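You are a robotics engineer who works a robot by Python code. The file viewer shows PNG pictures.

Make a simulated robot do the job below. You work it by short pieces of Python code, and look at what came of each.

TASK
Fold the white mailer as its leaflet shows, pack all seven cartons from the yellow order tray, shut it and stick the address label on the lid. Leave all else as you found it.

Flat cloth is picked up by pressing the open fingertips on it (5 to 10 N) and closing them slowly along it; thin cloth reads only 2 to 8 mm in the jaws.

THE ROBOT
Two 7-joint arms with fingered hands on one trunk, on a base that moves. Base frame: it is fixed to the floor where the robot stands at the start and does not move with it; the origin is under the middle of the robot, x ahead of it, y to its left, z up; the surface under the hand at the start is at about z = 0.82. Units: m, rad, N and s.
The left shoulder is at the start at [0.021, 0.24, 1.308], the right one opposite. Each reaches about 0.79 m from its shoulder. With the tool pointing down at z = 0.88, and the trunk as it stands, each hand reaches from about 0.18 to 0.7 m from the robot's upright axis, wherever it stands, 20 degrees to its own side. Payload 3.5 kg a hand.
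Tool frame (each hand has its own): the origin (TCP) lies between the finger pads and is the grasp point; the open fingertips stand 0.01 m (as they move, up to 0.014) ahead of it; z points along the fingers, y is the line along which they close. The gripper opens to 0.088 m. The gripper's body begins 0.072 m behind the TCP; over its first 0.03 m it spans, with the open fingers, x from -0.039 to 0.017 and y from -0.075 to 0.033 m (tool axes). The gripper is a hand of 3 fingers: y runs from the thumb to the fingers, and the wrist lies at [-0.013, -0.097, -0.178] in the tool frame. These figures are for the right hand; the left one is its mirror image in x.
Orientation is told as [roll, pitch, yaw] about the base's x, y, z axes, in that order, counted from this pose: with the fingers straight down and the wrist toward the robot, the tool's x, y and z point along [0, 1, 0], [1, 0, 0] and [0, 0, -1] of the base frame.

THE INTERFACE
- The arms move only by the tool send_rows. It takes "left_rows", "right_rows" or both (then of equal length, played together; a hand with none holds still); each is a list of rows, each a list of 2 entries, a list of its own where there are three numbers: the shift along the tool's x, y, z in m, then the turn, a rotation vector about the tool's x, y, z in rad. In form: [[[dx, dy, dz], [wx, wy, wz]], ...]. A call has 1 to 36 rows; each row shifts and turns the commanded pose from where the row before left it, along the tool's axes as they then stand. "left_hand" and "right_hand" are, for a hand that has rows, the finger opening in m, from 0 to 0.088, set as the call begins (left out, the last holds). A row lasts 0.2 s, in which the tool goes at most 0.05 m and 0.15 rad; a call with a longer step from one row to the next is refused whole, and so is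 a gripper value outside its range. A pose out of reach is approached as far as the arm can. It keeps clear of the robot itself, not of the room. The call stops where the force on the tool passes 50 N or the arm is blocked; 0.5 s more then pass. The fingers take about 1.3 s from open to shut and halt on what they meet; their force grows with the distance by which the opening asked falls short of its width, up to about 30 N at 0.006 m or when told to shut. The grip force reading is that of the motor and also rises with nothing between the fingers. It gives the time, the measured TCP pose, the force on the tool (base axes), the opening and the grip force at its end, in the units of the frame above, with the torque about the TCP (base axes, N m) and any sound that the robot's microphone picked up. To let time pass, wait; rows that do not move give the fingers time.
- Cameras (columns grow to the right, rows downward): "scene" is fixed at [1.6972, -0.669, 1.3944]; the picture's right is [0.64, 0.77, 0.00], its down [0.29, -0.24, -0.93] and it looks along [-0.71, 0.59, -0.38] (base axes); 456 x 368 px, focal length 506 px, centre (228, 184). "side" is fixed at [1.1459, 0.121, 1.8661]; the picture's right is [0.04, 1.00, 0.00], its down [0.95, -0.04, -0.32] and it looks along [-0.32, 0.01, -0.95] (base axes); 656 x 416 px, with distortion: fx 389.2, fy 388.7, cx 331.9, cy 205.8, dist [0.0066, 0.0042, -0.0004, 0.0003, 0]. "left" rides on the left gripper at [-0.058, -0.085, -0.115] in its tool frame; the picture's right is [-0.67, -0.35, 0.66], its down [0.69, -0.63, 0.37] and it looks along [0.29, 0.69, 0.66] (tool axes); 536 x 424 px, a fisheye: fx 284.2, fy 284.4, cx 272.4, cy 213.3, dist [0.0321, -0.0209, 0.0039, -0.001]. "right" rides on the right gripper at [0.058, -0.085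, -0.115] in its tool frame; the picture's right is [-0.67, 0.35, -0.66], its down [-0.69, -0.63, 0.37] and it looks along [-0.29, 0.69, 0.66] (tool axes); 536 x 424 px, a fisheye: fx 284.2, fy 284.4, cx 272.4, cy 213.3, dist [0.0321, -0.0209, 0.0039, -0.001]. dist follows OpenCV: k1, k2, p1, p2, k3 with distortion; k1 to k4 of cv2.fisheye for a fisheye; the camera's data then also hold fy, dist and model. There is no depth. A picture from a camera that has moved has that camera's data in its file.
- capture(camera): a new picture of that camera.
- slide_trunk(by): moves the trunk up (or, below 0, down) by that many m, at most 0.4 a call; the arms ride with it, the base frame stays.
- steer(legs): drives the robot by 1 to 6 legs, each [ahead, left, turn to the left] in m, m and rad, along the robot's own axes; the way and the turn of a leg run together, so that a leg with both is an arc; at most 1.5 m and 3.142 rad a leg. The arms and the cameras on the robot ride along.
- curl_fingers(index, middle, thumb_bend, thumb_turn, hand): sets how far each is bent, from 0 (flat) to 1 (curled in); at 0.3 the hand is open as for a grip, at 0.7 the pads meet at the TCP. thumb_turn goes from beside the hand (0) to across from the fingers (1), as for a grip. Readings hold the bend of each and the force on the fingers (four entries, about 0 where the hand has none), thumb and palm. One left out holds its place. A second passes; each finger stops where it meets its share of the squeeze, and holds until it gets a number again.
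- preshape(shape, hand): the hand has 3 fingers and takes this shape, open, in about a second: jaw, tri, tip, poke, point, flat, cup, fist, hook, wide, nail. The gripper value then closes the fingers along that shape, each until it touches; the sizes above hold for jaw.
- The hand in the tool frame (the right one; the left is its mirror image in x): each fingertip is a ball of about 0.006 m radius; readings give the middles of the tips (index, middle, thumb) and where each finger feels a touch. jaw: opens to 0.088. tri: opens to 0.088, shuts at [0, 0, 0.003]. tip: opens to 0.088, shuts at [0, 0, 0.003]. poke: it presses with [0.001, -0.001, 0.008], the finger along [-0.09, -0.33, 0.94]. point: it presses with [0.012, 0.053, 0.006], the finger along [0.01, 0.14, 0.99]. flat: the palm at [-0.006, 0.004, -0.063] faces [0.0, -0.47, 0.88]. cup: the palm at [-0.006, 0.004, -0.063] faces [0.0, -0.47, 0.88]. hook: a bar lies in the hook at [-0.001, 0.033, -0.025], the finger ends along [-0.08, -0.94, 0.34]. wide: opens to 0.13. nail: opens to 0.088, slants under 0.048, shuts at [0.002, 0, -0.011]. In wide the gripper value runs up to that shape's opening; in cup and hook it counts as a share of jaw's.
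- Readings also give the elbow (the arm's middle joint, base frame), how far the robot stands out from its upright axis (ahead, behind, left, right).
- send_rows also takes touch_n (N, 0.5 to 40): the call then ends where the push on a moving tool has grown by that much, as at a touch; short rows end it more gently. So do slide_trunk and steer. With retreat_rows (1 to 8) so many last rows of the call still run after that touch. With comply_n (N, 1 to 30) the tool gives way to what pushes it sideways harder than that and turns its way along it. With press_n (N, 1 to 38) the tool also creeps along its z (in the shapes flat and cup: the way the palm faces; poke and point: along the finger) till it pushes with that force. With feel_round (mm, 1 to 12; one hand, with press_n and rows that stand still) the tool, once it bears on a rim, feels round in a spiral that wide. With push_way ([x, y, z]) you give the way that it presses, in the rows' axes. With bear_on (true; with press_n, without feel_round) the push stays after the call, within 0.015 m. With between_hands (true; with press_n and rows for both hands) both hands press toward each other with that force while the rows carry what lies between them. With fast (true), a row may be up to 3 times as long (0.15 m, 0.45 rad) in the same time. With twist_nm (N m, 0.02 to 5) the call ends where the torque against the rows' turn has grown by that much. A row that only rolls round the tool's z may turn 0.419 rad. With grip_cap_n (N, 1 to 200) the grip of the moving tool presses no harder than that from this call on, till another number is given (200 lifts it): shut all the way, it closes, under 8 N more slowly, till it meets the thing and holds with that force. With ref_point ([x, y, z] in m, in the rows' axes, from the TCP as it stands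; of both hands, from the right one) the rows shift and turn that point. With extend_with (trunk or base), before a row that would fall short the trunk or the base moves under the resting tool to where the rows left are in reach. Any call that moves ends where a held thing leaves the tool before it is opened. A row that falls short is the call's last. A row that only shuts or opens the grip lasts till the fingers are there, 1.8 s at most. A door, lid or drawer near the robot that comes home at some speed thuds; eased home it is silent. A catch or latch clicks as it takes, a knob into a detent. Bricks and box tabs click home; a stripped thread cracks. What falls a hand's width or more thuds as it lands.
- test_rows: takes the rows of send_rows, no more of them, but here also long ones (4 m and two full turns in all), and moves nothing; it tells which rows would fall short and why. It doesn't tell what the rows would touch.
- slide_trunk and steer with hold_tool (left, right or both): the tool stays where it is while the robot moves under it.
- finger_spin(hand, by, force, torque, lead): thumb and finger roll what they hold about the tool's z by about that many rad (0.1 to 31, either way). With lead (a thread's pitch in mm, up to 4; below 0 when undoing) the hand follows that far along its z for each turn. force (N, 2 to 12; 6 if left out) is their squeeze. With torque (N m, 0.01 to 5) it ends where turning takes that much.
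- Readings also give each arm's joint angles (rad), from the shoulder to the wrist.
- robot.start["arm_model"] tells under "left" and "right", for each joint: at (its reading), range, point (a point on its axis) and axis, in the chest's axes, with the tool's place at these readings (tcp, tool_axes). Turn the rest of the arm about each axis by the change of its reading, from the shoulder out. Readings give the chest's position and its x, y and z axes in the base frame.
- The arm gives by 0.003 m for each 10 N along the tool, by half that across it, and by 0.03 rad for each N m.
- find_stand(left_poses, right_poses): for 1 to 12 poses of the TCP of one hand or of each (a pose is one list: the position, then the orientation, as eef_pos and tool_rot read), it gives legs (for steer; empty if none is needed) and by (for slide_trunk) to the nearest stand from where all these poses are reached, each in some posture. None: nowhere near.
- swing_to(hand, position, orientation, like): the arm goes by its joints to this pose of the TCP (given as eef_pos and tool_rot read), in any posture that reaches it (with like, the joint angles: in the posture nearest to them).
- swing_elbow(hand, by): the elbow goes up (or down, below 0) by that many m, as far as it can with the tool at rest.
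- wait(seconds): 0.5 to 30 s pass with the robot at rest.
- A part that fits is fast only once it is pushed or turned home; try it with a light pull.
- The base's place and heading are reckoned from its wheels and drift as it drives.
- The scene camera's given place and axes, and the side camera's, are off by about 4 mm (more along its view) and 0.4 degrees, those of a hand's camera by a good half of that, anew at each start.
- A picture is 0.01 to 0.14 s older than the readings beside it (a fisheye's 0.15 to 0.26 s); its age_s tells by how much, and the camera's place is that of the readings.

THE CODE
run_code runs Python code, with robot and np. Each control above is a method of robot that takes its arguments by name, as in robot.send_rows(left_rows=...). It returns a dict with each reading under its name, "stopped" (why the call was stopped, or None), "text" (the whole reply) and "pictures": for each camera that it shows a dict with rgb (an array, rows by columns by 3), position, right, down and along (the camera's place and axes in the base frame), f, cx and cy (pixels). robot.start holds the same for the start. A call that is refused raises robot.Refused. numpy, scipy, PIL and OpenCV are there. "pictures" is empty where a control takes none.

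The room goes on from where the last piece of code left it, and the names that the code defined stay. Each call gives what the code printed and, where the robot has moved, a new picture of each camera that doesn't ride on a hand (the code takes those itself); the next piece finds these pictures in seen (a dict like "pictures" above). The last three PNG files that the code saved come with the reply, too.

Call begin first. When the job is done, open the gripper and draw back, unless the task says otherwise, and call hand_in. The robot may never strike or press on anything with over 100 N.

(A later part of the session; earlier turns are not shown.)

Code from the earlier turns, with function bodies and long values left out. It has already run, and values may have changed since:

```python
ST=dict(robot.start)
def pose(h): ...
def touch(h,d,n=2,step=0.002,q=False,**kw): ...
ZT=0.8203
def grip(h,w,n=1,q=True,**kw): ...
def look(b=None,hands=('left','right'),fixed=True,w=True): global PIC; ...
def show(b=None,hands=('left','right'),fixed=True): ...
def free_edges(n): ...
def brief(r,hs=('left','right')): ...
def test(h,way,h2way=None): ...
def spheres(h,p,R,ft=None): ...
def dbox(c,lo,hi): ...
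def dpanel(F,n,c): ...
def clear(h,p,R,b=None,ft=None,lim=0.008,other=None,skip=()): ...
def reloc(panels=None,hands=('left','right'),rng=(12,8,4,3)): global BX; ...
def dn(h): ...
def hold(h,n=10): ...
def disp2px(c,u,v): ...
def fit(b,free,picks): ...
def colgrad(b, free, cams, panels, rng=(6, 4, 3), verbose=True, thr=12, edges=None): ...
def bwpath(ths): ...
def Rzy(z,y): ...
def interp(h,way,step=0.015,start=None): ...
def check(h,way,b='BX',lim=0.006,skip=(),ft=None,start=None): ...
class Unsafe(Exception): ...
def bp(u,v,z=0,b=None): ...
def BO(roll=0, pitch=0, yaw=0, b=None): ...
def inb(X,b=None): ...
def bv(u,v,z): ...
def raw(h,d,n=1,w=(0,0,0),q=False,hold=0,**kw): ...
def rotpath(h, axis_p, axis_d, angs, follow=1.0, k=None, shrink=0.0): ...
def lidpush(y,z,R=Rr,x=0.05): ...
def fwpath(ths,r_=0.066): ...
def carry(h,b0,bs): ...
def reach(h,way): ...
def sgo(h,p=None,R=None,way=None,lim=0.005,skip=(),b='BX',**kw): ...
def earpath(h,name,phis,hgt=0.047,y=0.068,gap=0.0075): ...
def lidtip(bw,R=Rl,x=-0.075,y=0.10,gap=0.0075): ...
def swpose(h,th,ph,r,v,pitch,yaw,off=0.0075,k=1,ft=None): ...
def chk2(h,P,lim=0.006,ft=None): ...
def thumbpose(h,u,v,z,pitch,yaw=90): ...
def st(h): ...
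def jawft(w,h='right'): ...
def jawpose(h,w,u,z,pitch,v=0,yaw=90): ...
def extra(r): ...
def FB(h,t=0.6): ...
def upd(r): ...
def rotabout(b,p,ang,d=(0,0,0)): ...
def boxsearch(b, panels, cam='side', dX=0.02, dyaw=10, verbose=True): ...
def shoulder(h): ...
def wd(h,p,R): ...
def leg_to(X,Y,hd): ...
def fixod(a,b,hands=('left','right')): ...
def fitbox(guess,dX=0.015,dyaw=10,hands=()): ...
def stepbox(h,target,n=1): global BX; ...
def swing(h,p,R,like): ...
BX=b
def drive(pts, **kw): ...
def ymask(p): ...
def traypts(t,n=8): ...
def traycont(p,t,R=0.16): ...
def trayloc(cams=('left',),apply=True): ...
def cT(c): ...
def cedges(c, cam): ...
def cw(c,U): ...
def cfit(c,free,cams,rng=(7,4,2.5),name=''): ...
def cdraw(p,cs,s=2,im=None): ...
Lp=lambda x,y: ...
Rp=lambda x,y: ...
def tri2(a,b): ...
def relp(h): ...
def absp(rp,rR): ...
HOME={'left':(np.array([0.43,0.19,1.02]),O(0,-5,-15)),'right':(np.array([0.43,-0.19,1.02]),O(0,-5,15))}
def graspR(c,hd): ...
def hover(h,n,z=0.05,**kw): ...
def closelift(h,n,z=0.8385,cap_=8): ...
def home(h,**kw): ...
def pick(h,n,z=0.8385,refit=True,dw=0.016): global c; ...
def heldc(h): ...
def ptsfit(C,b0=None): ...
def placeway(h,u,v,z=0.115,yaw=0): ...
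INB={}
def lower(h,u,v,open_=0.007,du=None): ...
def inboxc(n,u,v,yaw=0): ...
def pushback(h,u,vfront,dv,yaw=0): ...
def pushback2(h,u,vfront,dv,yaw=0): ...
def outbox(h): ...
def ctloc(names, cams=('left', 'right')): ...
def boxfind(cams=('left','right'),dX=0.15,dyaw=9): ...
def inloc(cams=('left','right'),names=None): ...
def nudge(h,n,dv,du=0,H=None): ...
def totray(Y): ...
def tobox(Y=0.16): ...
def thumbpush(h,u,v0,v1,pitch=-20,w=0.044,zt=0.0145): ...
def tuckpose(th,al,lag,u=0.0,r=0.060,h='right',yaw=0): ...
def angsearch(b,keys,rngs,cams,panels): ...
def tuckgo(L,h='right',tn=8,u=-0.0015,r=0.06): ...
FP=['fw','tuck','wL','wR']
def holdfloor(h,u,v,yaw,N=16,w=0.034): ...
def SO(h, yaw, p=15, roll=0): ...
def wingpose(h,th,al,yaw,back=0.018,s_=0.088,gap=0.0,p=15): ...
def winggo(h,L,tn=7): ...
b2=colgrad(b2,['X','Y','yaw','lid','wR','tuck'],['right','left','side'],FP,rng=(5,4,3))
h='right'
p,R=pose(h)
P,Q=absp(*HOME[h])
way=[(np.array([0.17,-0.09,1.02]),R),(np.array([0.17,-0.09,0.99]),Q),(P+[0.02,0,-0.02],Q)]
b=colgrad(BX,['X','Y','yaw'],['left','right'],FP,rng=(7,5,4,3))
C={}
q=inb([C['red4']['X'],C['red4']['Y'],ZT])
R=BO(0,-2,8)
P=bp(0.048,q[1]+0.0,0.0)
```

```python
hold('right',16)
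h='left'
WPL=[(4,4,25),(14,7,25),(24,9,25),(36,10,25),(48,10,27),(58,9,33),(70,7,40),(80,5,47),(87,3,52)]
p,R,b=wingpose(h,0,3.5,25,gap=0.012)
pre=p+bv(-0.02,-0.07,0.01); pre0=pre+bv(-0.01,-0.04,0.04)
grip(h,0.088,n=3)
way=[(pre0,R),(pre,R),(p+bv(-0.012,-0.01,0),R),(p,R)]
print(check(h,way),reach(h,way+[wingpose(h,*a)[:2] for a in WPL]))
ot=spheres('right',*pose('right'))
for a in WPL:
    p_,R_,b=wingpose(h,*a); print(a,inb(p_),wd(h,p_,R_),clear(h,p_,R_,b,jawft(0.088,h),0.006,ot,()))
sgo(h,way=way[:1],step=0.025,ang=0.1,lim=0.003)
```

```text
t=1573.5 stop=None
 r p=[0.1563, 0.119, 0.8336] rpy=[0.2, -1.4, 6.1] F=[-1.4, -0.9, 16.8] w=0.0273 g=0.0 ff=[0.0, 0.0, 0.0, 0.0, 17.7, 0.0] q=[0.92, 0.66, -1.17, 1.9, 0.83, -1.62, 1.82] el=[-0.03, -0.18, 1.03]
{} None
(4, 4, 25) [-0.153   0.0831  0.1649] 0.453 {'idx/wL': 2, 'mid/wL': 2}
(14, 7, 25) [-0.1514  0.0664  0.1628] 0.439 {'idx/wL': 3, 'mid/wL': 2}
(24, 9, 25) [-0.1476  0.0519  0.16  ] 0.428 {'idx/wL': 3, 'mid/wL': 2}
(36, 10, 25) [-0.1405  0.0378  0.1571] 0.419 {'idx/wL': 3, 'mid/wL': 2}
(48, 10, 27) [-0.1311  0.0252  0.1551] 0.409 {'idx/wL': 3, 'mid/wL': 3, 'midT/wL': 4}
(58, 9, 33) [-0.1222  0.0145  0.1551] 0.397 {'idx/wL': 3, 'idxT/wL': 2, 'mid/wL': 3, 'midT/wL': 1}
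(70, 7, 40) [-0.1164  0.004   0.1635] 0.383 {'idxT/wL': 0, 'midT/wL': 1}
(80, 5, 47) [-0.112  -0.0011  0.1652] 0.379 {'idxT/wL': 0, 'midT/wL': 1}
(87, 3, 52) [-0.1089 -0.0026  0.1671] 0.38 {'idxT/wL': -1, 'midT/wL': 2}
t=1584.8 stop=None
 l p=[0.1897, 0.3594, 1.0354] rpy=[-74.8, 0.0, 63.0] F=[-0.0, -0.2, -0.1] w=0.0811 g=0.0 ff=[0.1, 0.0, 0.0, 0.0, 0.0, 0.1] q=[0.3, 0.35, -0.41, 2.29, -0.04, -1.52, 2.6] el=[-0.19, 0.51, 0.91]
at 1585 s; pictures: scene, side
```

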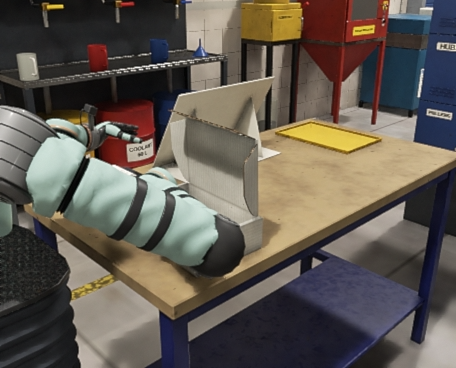

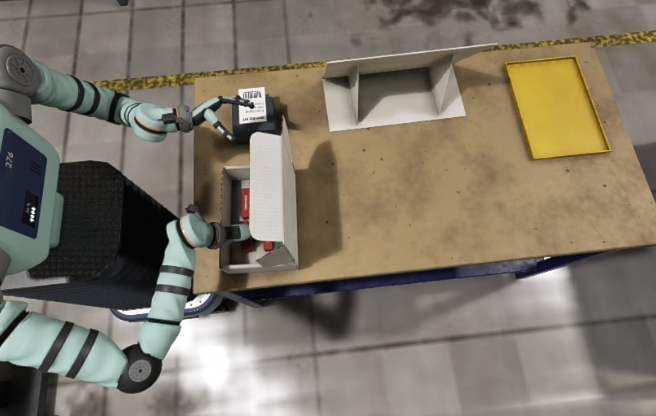

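```python
sgo(h,way=way[1:],step=0.015,ang=0.1,lim=0.003,touch_n=4)
b=winggo('left',WPL)
look(b,fixed=True)
b2=angsearch(b,['lid','wL'],[np.arange(0,16,1.5),np.arange(70,115,3)],['left','side','scene'],['tuck','wL','wR'])
b2=colgrad(b2,['lid','wL'],['left','side','scene'],['tuck','wL','wR'],rng=(4,3)); show(b2,('left',))
```

```text
t=1593.0 stop=None
 l p=[0.3001, 0.3255, 0.9866] rpy=[-74.8, 0.0, 63.0] F=[1.1, -0.3, 0.5] w=0.0811 g=0.0 ff=[0.1, 0.0, 0.1, 0.0, 0.0, 0.0] q=[0.5, 0.21, -0.39, 1.77, -0.25, -1.2, 2.6] el=[-0.13, 0.47, 0.92]
(4, 4, 25) F [-3.2  0.5  0.1] [3.1, 0.1, 0.0, 0.0, 0.0] [[-0.0074, 0.0369, -0.0188], None, None] None [-0.14  0.46  0.92]
(14, 7, 25) F [-3.2  1.6 -0.1] [3.1, 0.0, 0.0, 0.1, 0.0] [[-0.0069, 0.0398, -0.0193], None, None] None [-0.15  0.45  0.91]
(24, 9, 25) F [-5.2 -0.2  1.1] [5.0, 0.1, 0.1, 0.0, 0.1] [[-0.0059, 0.0335, -0.0203], None, None] None [-0.16  0.46  0.91]
(36, 10, 25) F [-2.5  0.1  0.9] [2.3, 0.0, 0.0, 0.0, 0.0] [[-0.0069, 0.0329, -0.0214], None, None] None [-0.18  0.45  0.9 ]
(48, 10, 27) F [-1.5  1.1 -0.2] [1.7, 0.1, 0.0, 0.0, 0.1] [[-0.0058, 0.0338, -0.0198], None, None] None [-0.18  0.45  0.9 ]
(58, 9, 33) F [-1.3  1.6  0. ] [1.7, 0.0, 0.0, 0.0, 0.1] [[-0.0061, 0.0342, -0.0167], None, None] None [-0.19  0.48  0.9 ]
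(70, 7, 40) F [-1.8  1.2 -0.7] [2.0, 0.1, 0.1, 0.0, 0.0] [[-0.0045, 0.0362, 0.0055], None, None] None [-0.19  0.5   0.91]
(80, 5, 47) F [-1.6  1.1 -0.4] [2.3, 0.0, 0.1, 0.0, 0.1] [[-0.0068, 0.0374, 0.0071], None, None] None [-0.18  0.53  0.92]
(87, 3, 52) F [-2.1  0.6 -0.8] [1.8, 0.0, 0.0, 0.0, 0.0] [[-0.0058, 0.0392, 0.0072], None, None] None [-0.17  0.55  0.93]
[(np.float64(174.2), [9.0, 94.0]), (np.float64(170.2), [9.0, 88.0]), (np.float64(170.0), [9.0, 97.0])]
{'lid': 9.1, 'wL': 92.3} n [62, 92, 127] med 0.8
at 1610 s; pictures: scene, side, right.png, fixed.png, left.png
```

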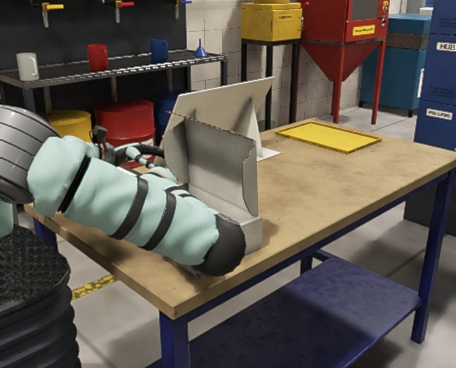

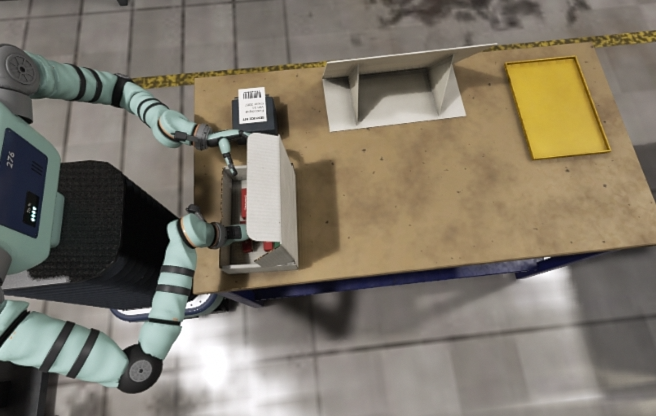

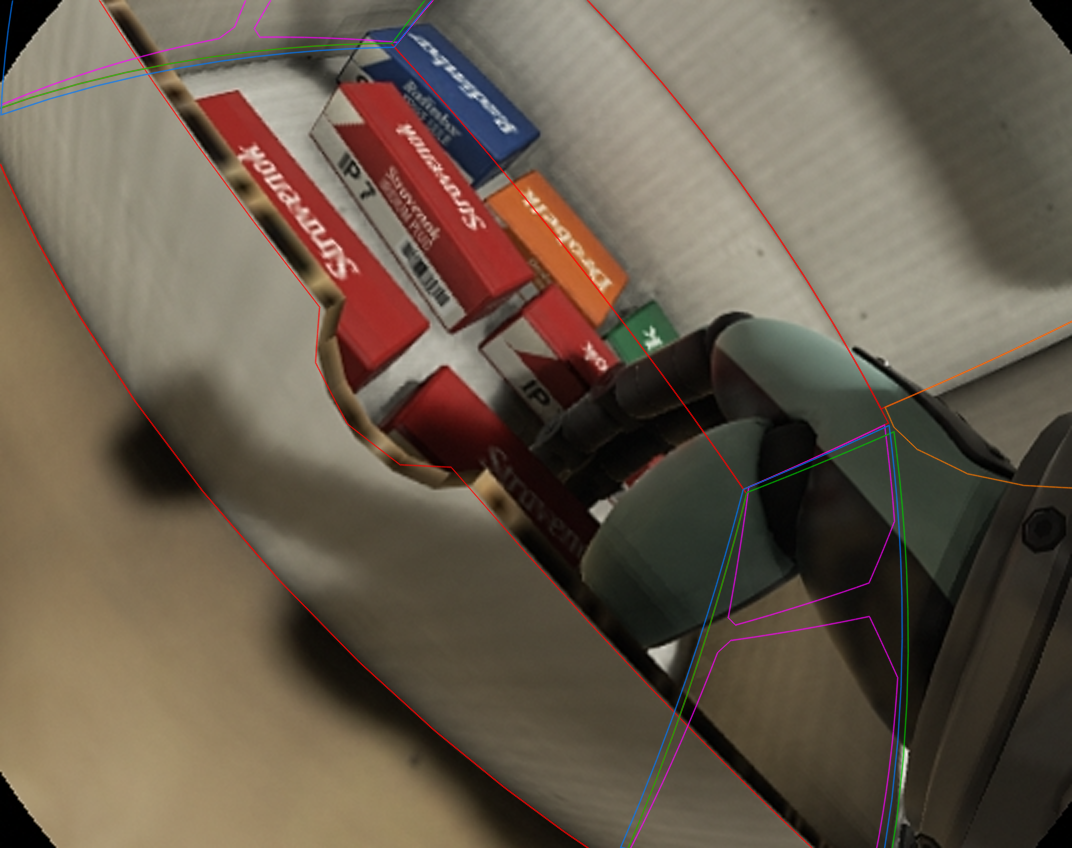

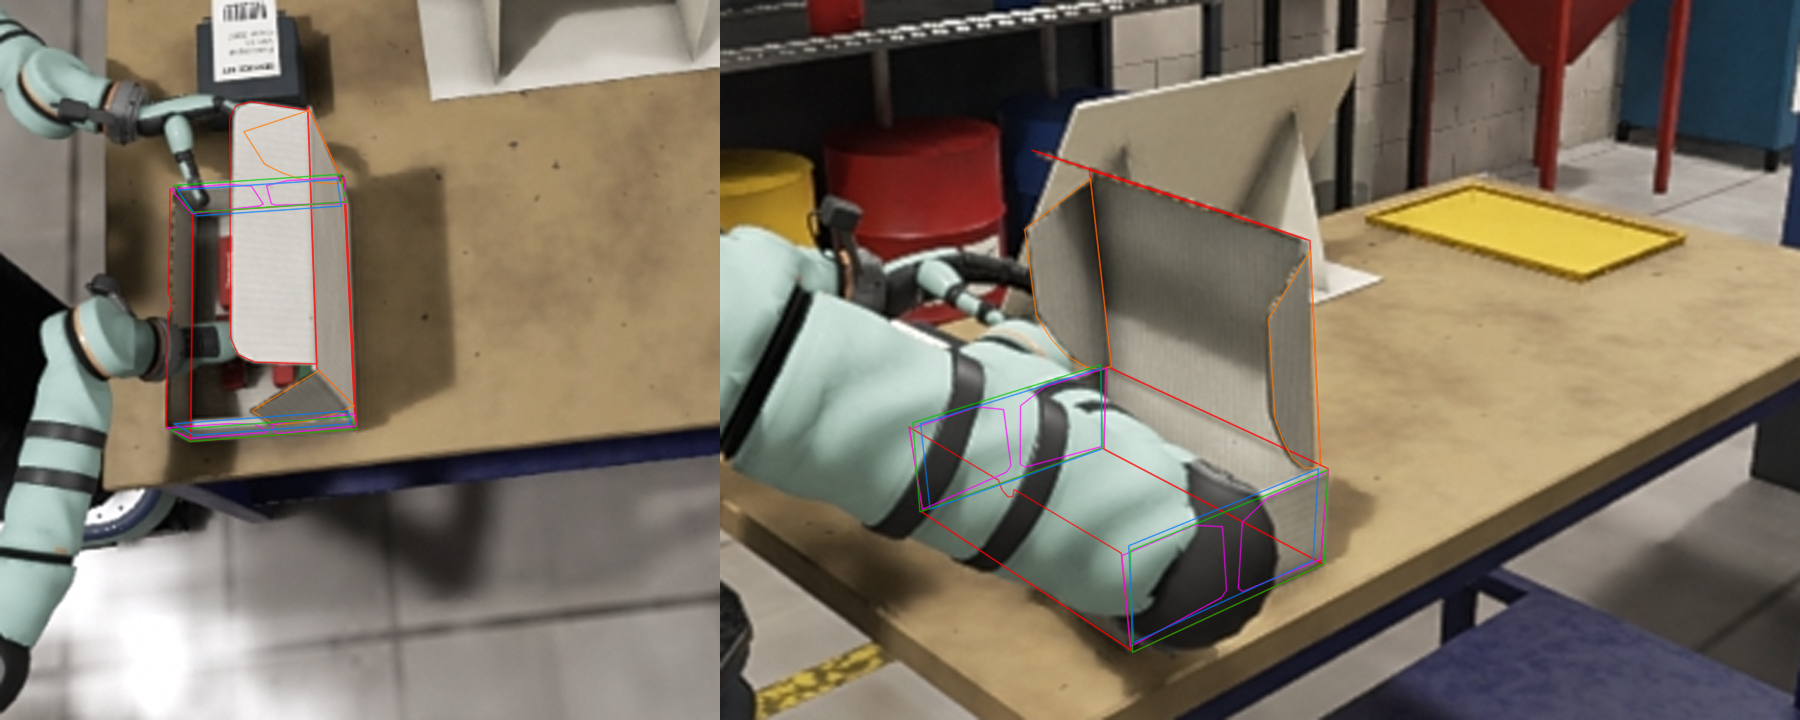

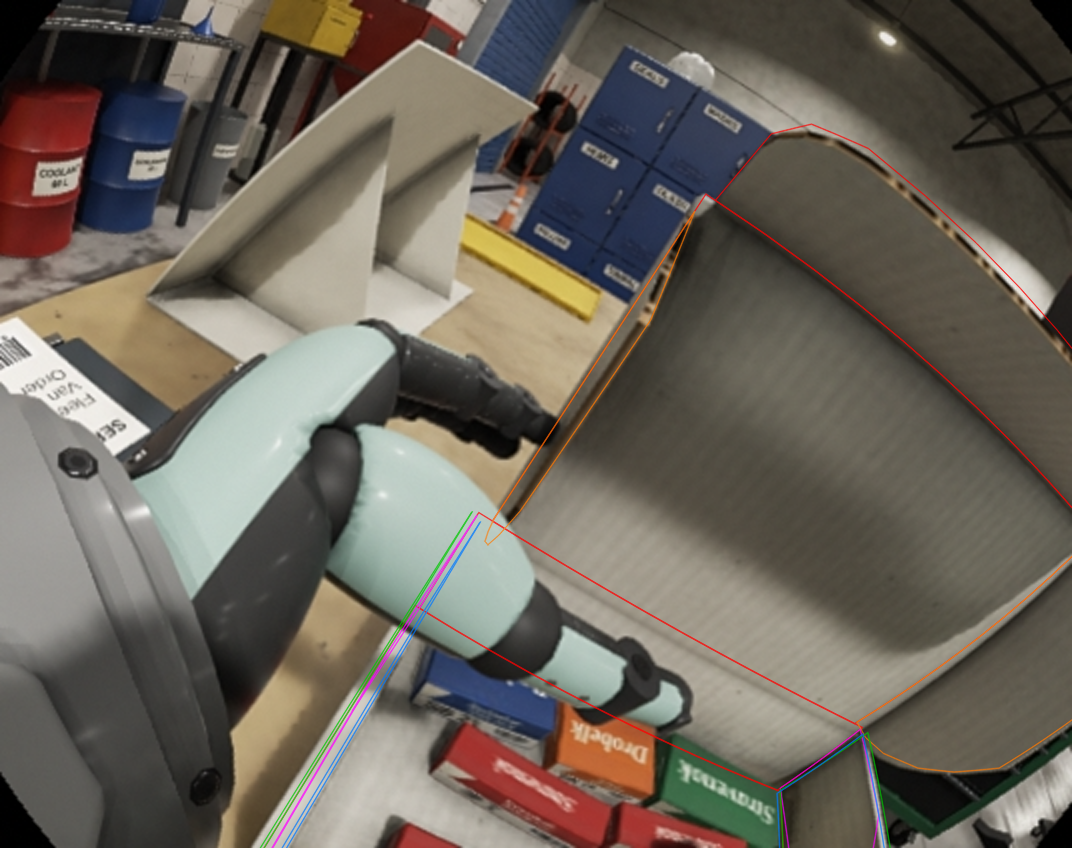

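```python
W2=[(97,3,58),(105,3,63),(112,3,67)]
ot=spheres('right',*pose('right'))
for a in W2:
    p_,R_,b=wingpose(h,*a); print(a,inb(p_),wd(h,p_,R_),clear(h,p_,R_,b,jawft(0.082,h),0.006,ot,()))
b=winggo('left',W2)
look(b,hands=('left',),fixed=True)
b2=angsearch(b,['lid','wL'],[np.arange(3,14,1.5),np.arange(100,135,2)],['left','scene'],['tuck','wL','wR'])
b2=colgrad(b2,['lid','wL'],['left','scene'],['tuck','wL','wR'],rng=(4,3)); show(b2,('left',))
b=winggo('left',[(100,3,63),(88,3,58),(76,3,55)])
look(b,hands=('left',),fixed=True)
b2=angsearch(b,['lid','wL'],[np.arange(3,14,1.5),np.arange(70,110,2)],['left','scene'],['tuck','wL','wR'])
b2=colgrad(b2,['lid','wL'],['left','scene'],['tuck','wL','wR'],rng=(4,3)); show(b2,('left',))
```

```text
(97, 3, 58) [-0.1038 -0.0065  0.1671] 0.383 {'idxT/wL': -2, 'midT/wL': 1}
(105, 3, 63) [-0.1    -0.0081  0.1671] 0.389 {'idxT/wL': -2, 'midT/wL': 2}
(112, 3, 67) [-0.0967 -0.0082  0.1671] 0.396 {'idxT/wL': -1, 'midT/wL': 2}
(97, 3, 58) F [-1.7  0.2 -0. ] [1.6, 0.0, 0.0, 0.0, 0.1] [[-0.0063, 0.0399, 0.0082], None, None] None [-0.17  0.58  0.94]
(105, 3, 63) F [-1.9  0.   0.2] [1.5, 0.1, 0.0, 0.1, 0.0] [[-0.0076, 0.045, 0.0086], None, None] None [-0.16  0.59  0.96]
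(112, 3, 67) F [-1.5 -0.6  0.2] [1.7, 0.0, 0.0, 0.1, 0.0] [[-0.0077, 0.045, 0.0088], None, None] None [-0.14  0.6   0.97]
[(np.float64(158.4), [7.5, 116.0]), (np.float64(156.2), [7.5, 114.0]), (np.float64(149.8), [7.5, 112.0])]
{'lid': 8.3, 'wL': 114.8} n [102, 132] med 0.76
(100, 3, 63) F [-0.3 -0.2  0.4] [0.6, 0.0, 0.0, 0.0, 0.0] [[-0.0056, 0.0402, 0.009], None, None] None [-0.16  0.59  0.96]
(88, 3, 58) F [ 0.3 -0.1  0.1] [0.0, 0.0, 0.0, 0.0, 0.0] [[-0.0056, 0.0402, 0.009], None, None] None [-0.16  0.58  0.95]
(76, 3, 55) F [-0.1  0.3 -0. ] [0.0, 0.0, 0.1, 0.0, 0.0] [[-0.0056, 0.0402, 0.009], None, None] None [-0.17  0.57  0.94]
[(np.float64(119.2), [7.5, 88.0]), (np.float64(117.3), [7.5, 82.0]), (np.float64(113.8), [6.0, 82.0])]
{'lid': 6.6, 'wL': 87.5} n [69, 127] med 0.96
at 1627 s; pictures: scene, side, fixed.png, left.png
```

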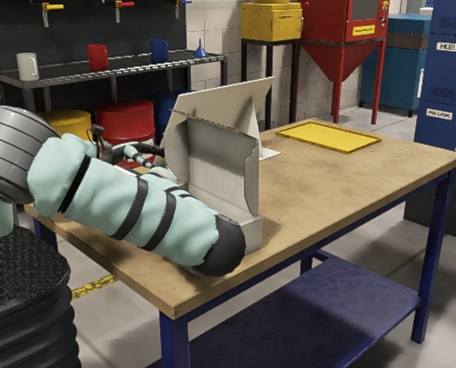

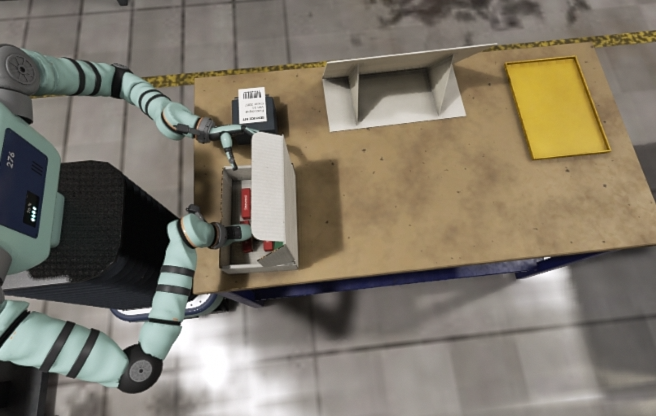

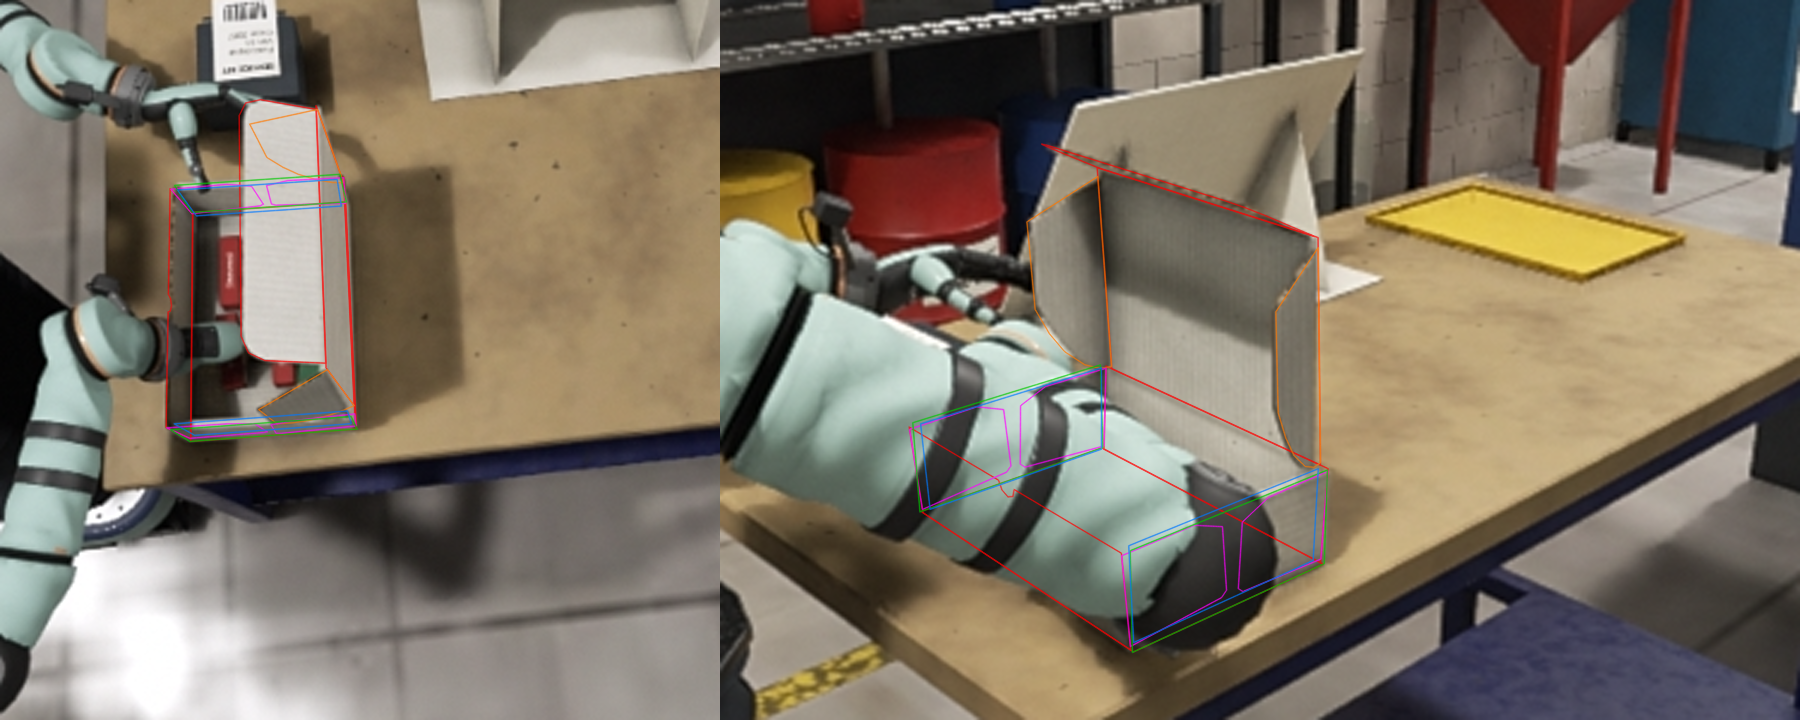

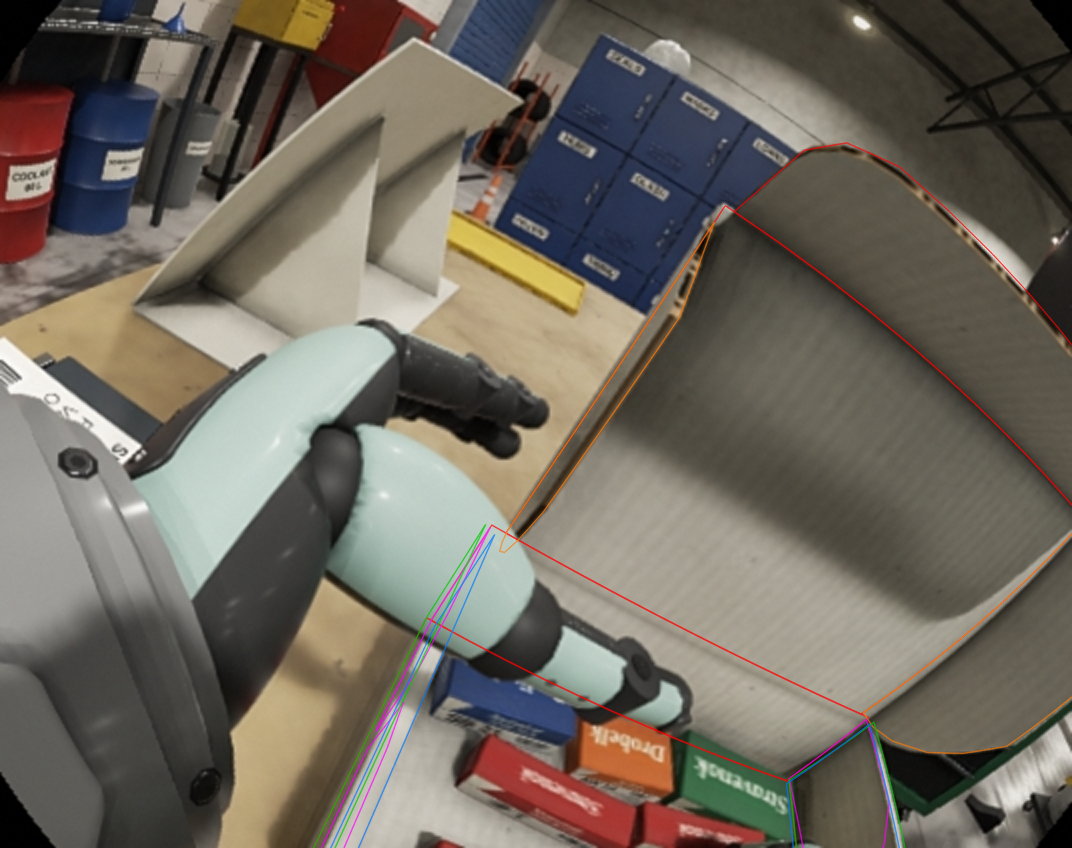

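```python
b=winggo('left',[(100,3,63),(112,3,67),(118,3,70),(102,3,63),(80,3,56)])
BX['wL']=92
h='left'; p,R=pose(h); sgo(h,way=[(p+bv(-0.03,-0.03,0.02),R),(p+bv(-0.05,-0.04,0.05),R)],step=0.02,lim=-0.002)
raw('right',[0,0,0.012],n=4,q=True); raw('right',[0,0,0.03],n=3,q=True); raw('right',[0,0,0.08],n=4,q=True)
p,R=pose('right'); P,Q=absp(*HOME['right']); sgo('right',way=[(p+bv(0,-0.03,0.02),R),(P,Q)],step=0.03,ang=0.1,q=True)
p,R=pose(h); P,Q=absp(*HOME[h])
way=[(np.array([0.17,0.39,1.05]),R),(np.array([0.15,0.39,1.02]),Q),(P+[0.0,-0.02,0.0],Q)]
print(check(h,way),reach(h,way))
sgo(h,way=way,step=0.03,ang=0.08,grip=0.027)
look(BX,fixed=True)
b2=colgrad(BX,['X','Y','yaw','lid','wR','wL','tuck'],['right','left'],FP,rng=(6,5,4,3)); show(b2)
```

```text
(100, 3, 63) F [-0.7  0.  -0. ] [0.8, 0.0, 0.1, 0.0, 0.0] [[-0.0058, 0.0481, 0.0069], None, None] None [-0.16  0.59  0.96]
(112, 3, 67) F [-1.7  0.  -0.2] [1.1, 0.0, 0.1, 0.1, 0.0] [[-0.0093, 0.0456, 0.0092], None, None] None [-0.15  0.6   0.98]
(118, 3, 70) F [-1.5  0.1  0. ] [1.4, 0.1, 0.0, 0.1, 0.0] [[-0.0079, 0.0442, 0.0093], None, None] None [-0.14  0.61  0.98]
(102, 3, 63) F [-0.5  0.  -0.1] [0.4, 0.1, 0.0, 0.0, 0.1] [[-0.0065, 0.0387, 0.0087], None, None] None [-0.16  0.59  0.97]
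(80, 3, 56) F [ 0.2 -0.2 -0. ] [0.0, 0.1, 0.0, 0.1, 0.0] [[-0.0065, 0.0387, 0.0087], None, None] None [-0.17  0.58  0.95]
t=1641.3 stop=None
 l p=[0.1614, 0.3358, 1.0367] rpy=[-74.8, 0.0, 31.8] F=[0.3, -0.2, 1.0] w=0.0822 g=0.1 ff=[0.1, 0.0, 0.0, 0.0, 0.0, 0.1] q=[0.28, 0.84, -0.4, 2.34, 0.36, -0.94, 2.42] el=[-0.2, 0.64, 0.99]
{} None
t=1652.5 stop=None
 l p=[0.114, 0.3555, 1.0227] rpy=[-0.2, -5.2, -13.7] F=[0.3, 0.5, 0.6] w=0.0275 g=0.1 ff=[0.0, 0.0, 0.0, 0.0, 0.0, 0.1] q=[1.13, 1.28, -0.97, 2.4, 1.31, -1.51, 1.64] el=[-0.09, 0.67, 1.19]
{'X': 0.1989, 'Y': 0.1639, 'yaw': 268.0, 'lid': 4.1, 'wR': 69.1, 'wL': 91.7, 'tuck': 60.8} n [111, 96] med 0.37
at 1653 s; pictures: scene, side, fixed.png, left.png, right.png
```

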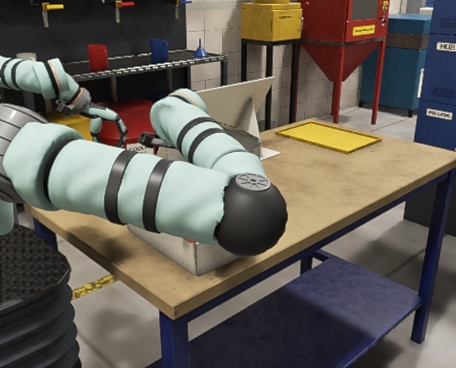

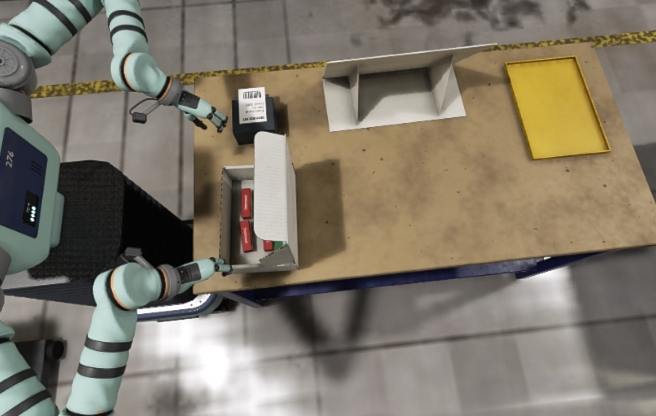

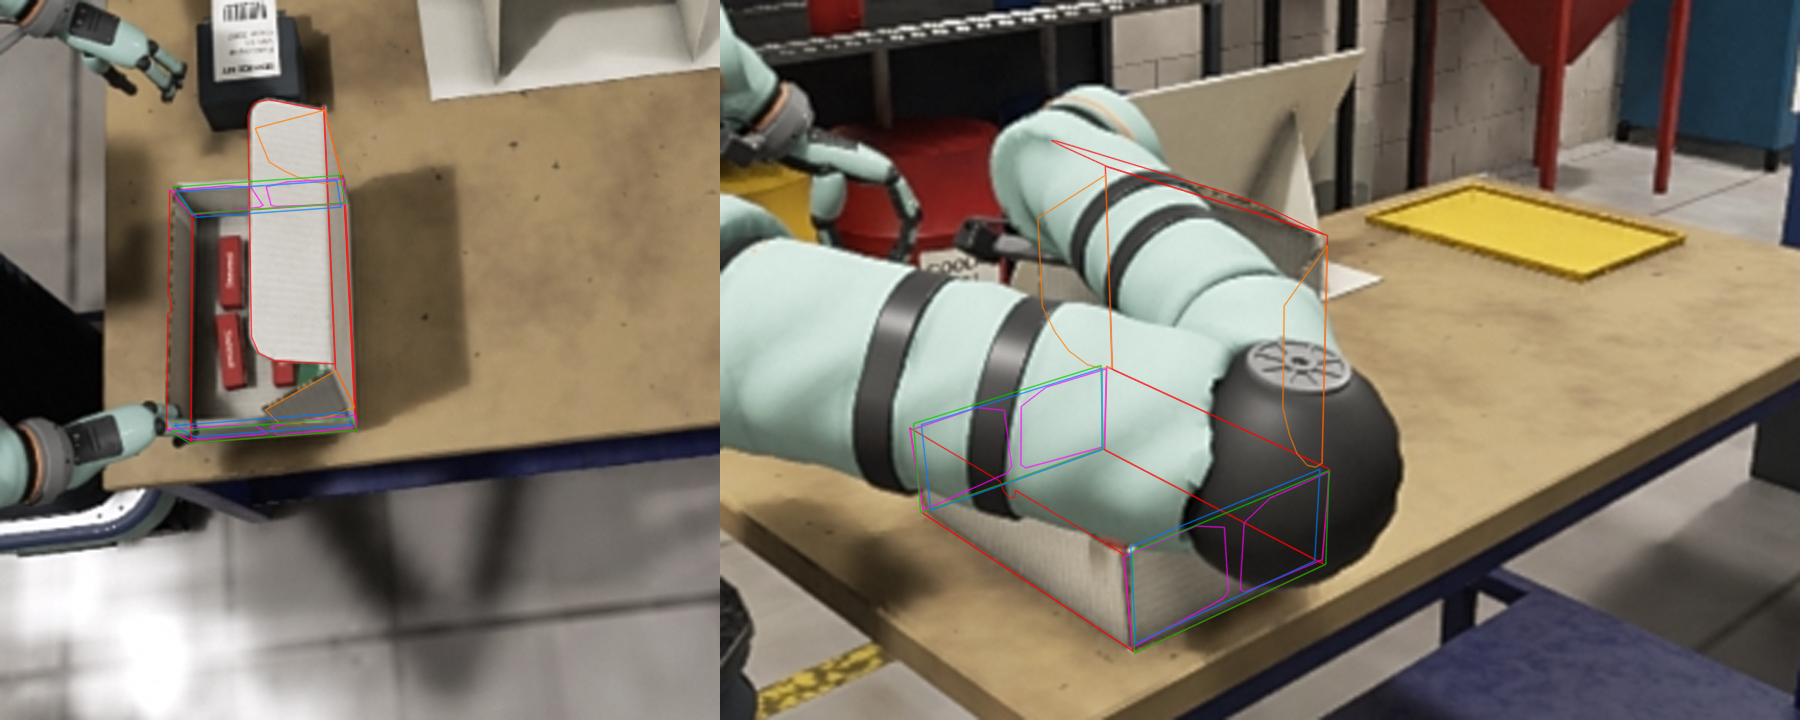

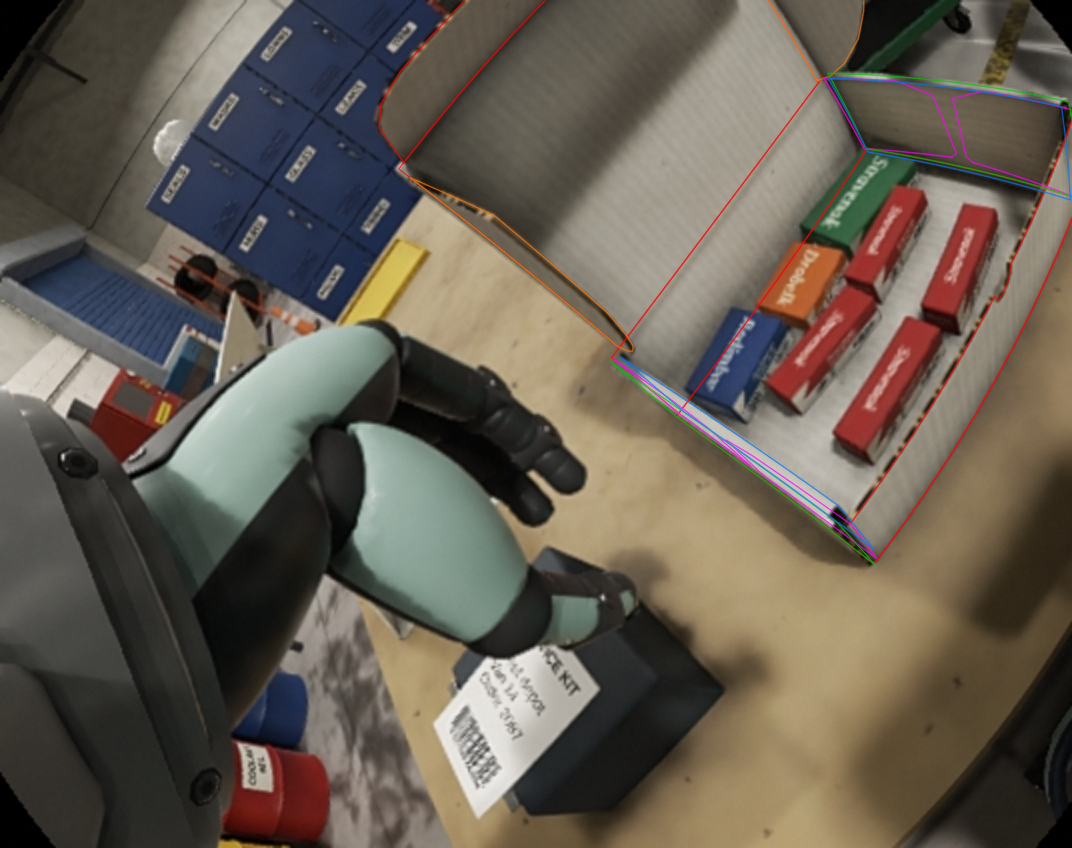

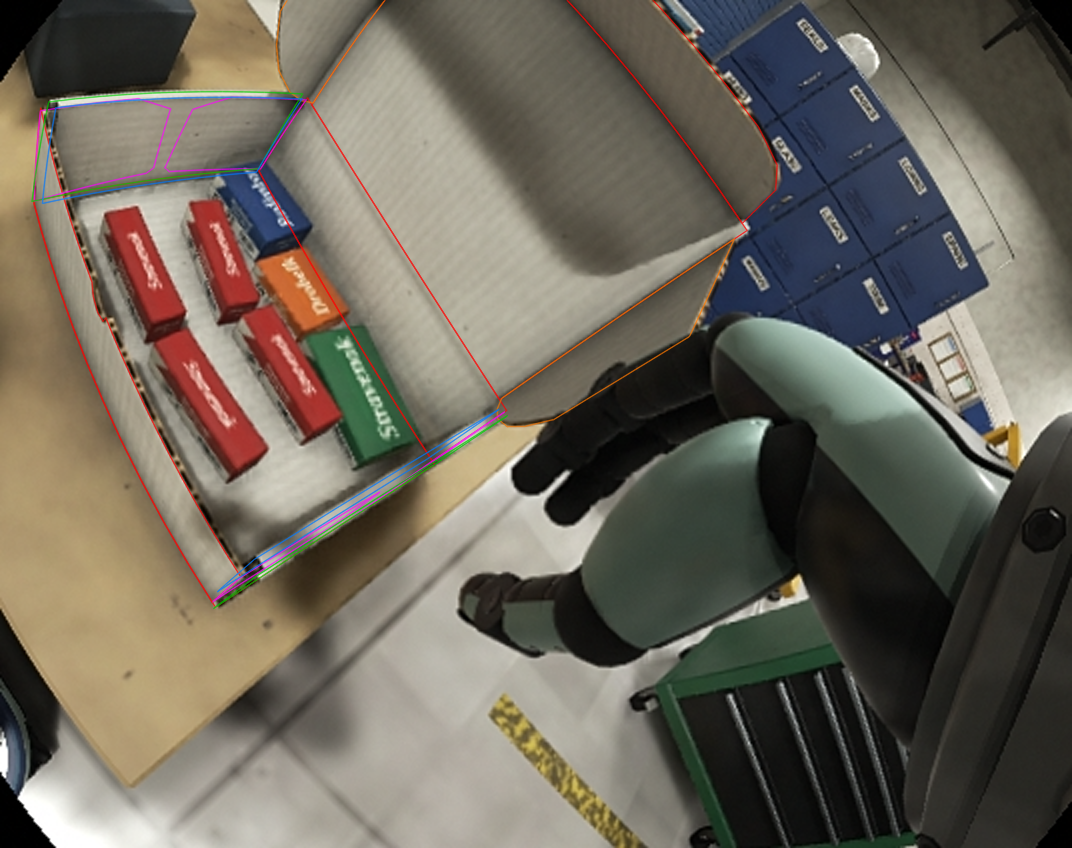

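```python
BX.update({k:b2[k] for k in ['X','Y','yaw','lid','wR','wL','tuck']})
c=cfit(inboxc('red1',-0.052,-0.044),['X','Y','yaw'],['left','right']); q=inb([c['X'],c['Y'],ZT]); print(q)
h='left'; R=BO(0,-2,-8); P=bp(-0.052,q[1]-0.0005,0.0)
sgo(h,way=[(P+bv(0,-0.01,0.14),R),(P+[0,0,0.04],R)],step=0.025,ang=0.1,q=True,lim=0.003)
r=touch(h,[0,0,-0.03],n=3,step=0.002); print('z',inb(pose(h)[0]))
if inb(pose(h)[0])[2]>0.016: raise Unsafe('not on the floor')
hold('left',16)
h='right'; p,R,b=wingpose(h,60,1,52)
W3=[(75,2,52),(90,2,55),(102,2,62),(114,2,68)]
way=[(np.array([0.17,-0.07,1.0]),pose(h)[1]),(np.array([0.18,-0.06,1.02]),R),(p+bv(0.02,-0.01,0.01),R),(p,R)]
print(check(h,way,ft=jawft(0.082,h)),reach(h,way+[wingpose(h,*a)[:2] for a in W3]))
sgo(h,way=way,step=0.025,ang=0.1,grip=0.088,lim=0.002)
b=winggo('right',W3+[(98,2,62),(76,2,55)])
look(b,hands=('right',),fixed=True)
b2=angsearch(b,['lid','wR'],[np.arange(2,12,1.5),np.arange(70,110,2)],['right','side'],['tuck','wL','wR'])
b2=colgrad(b2,['X','Y','yaw','lid','wR'],['right','side'],FP,rng=(4,3)); show(b2,('right',))
```

```text
{'X': 0.1565, 'Y': 0.218, 'yaw': 269.2} [50, 57] 0.29
[-0.0525 -0.0443  0.    ]
t=1659.2 stop=stopped in row 15 (left hand): the force on the tool changed by as much as was asked; the 
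 l p=[0.1527, 0.2191, 0.8338] rpy=[0.3, -1.6, -10.4] F=[0.2, -1.1, 0.8] w=0.0276 g=0.0 ff=[0.0, 0.0, 0.1, 0.0, 1.8, 0.0] q=[1.07, 0.61, -1.32, 1.84, 0.84, -1.52, 1.83] el=[-0.02, 0.52, 1.06]
z [-0.0536 -0.0481  0.0135]
t=1660.5 stop=None
 l p=[0.1533, 0.2186, 0.8329] rpy=[0.2, -1.4, -10.4] F=[-4.9, 0.8, 16.2] w=0.0286 g=0.1 ff=[1.2, 0.1, 0.1, 0.0, 17.8, 0.1] q=[1.06, 0.6, -1.32, 1.83, 0.85, -1.51, 1.82] el=[-0.01, 0.52, 1.06]
{'idxT/wR': 5} None
Traceback (most recent call last):
  File "code212", line 12, in <module>
    sgo(h,way=way,step=0.025,ang=0.1,grip=0.088,lim=0.002)
    ~~~^^^^^^^^^^^^^^^^^^^^^^^^^^^^^^^^^^^^^^^^^^^^^^^^^^^
  File "code58", line 9, in sgo
    if c: raise Unsafe(str(c))
          ^^^^^^^^^^^^^^^^^^^^
Unsafe: {'idx/wR': -1, 'mid/wR': 2, 'midT/wR': 1}
at 1660 s; pictures: scene, side
```

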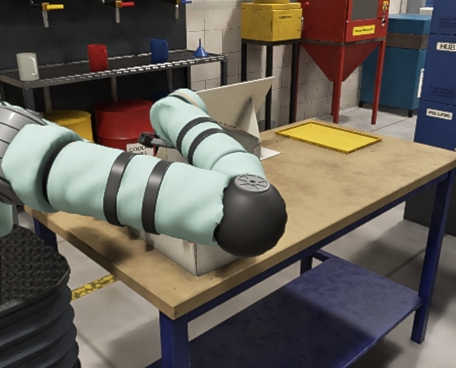

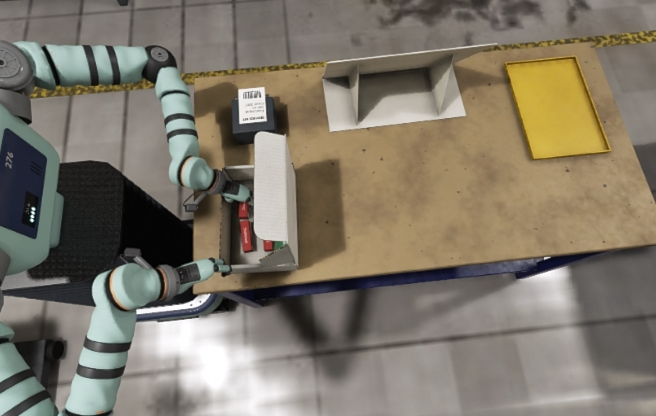

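```python
grip(h,0.088,n=4)
sgo(h,way=way,step=0.025,ang=0.1,lim=0.002)
b=winggo('right',W3+[(98,2,62),(76,2,55)])
look(b,hands=('right',),fixed=True)
b2=angsearch(b,['lid','wR'],[np.arange(2,12,1.5),np.arange(70,110,2)],['right','side'],['tuck','wL','wR'])
b2=colgrad(b2,['X','Y','yaw','lid','wR'],['right','side'],FP,rng=(4,3)); show(b2,('right',))
```

```text
t=1672.5 stop=None
 r p=[0.2055, 0.0327, 0.9894] rpy=[75.3, 0.1, -39.9] F=[-0.1, -0.3, 0.5] w=0.0829 g=0.1 ff=[0.1, 0.0, 0.0, 0.0, 0.0, 0.0] q=[0.16, 0.36, -0.22, 2.16, 0.25, -0.92, 2.02] el=[-0.22, -0.15, 0.9]
(75, 2, 52) F [0.7 0.1 0. ] [0.7, 0.1, 0.1, 0.1, 0.1] [[0.0061, 0.0466, 0.0049], None, None] None [-0.22 -0.14  0.9 ]
(90, 2, 55) F [ 1.5  0.1 -0.3] [1.4, 0.1, 0.0, 0.1, 0.0] [[0.0064, 0.0471, 0.006], None, None] None [-0.22 -0.15  0.9 ]
(102, 2, 62) F [1.7 0.2 0. ] [1.6, 0.1, 0.1, 0.0, 0.0] [[0.0054, 0.0392, 0.0093], None, None] None [-0.21 -0.18  0.92]
(114, 2, 68) F [1.8 0.1 0.4] [1.9, 0.1, 0.0, 0.0, 0.0] [[0.0078, 0.0449, 0.0091], None, None] None [-0.2  -0.21  0.93]
(98, 2, 62) F [ 0.9 -0.7  0.3] [0.7, 0.0, 0.1, 0.0, 0.0] [[0.0058, 0.0395, 0.009], None, None] None [-0.21 -0.19  0.92]
(76, 2, 55) F [-0.1 -0.4  0.2] [0.0, 0.0, 0.0, 0.0, 0.1] [[0.0058, 0.0395, 0.009], None, None] None [-0.21 -0.16  0.91]
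[(np.float64(129.2), [5.0, 82.0]), (np.float64(121.1), [6.5, 82.0]), (np.float64(112.5), [5.0, 84.0])]
{'X': 0.1983, 'Y': 0.1668, 'yaw': 266.9, 'lid': 5.2, 'wR': 80.4} n [70, 135] med 0.62
at 1684 s; pictures: scene, side, fixed.png, right.png
```

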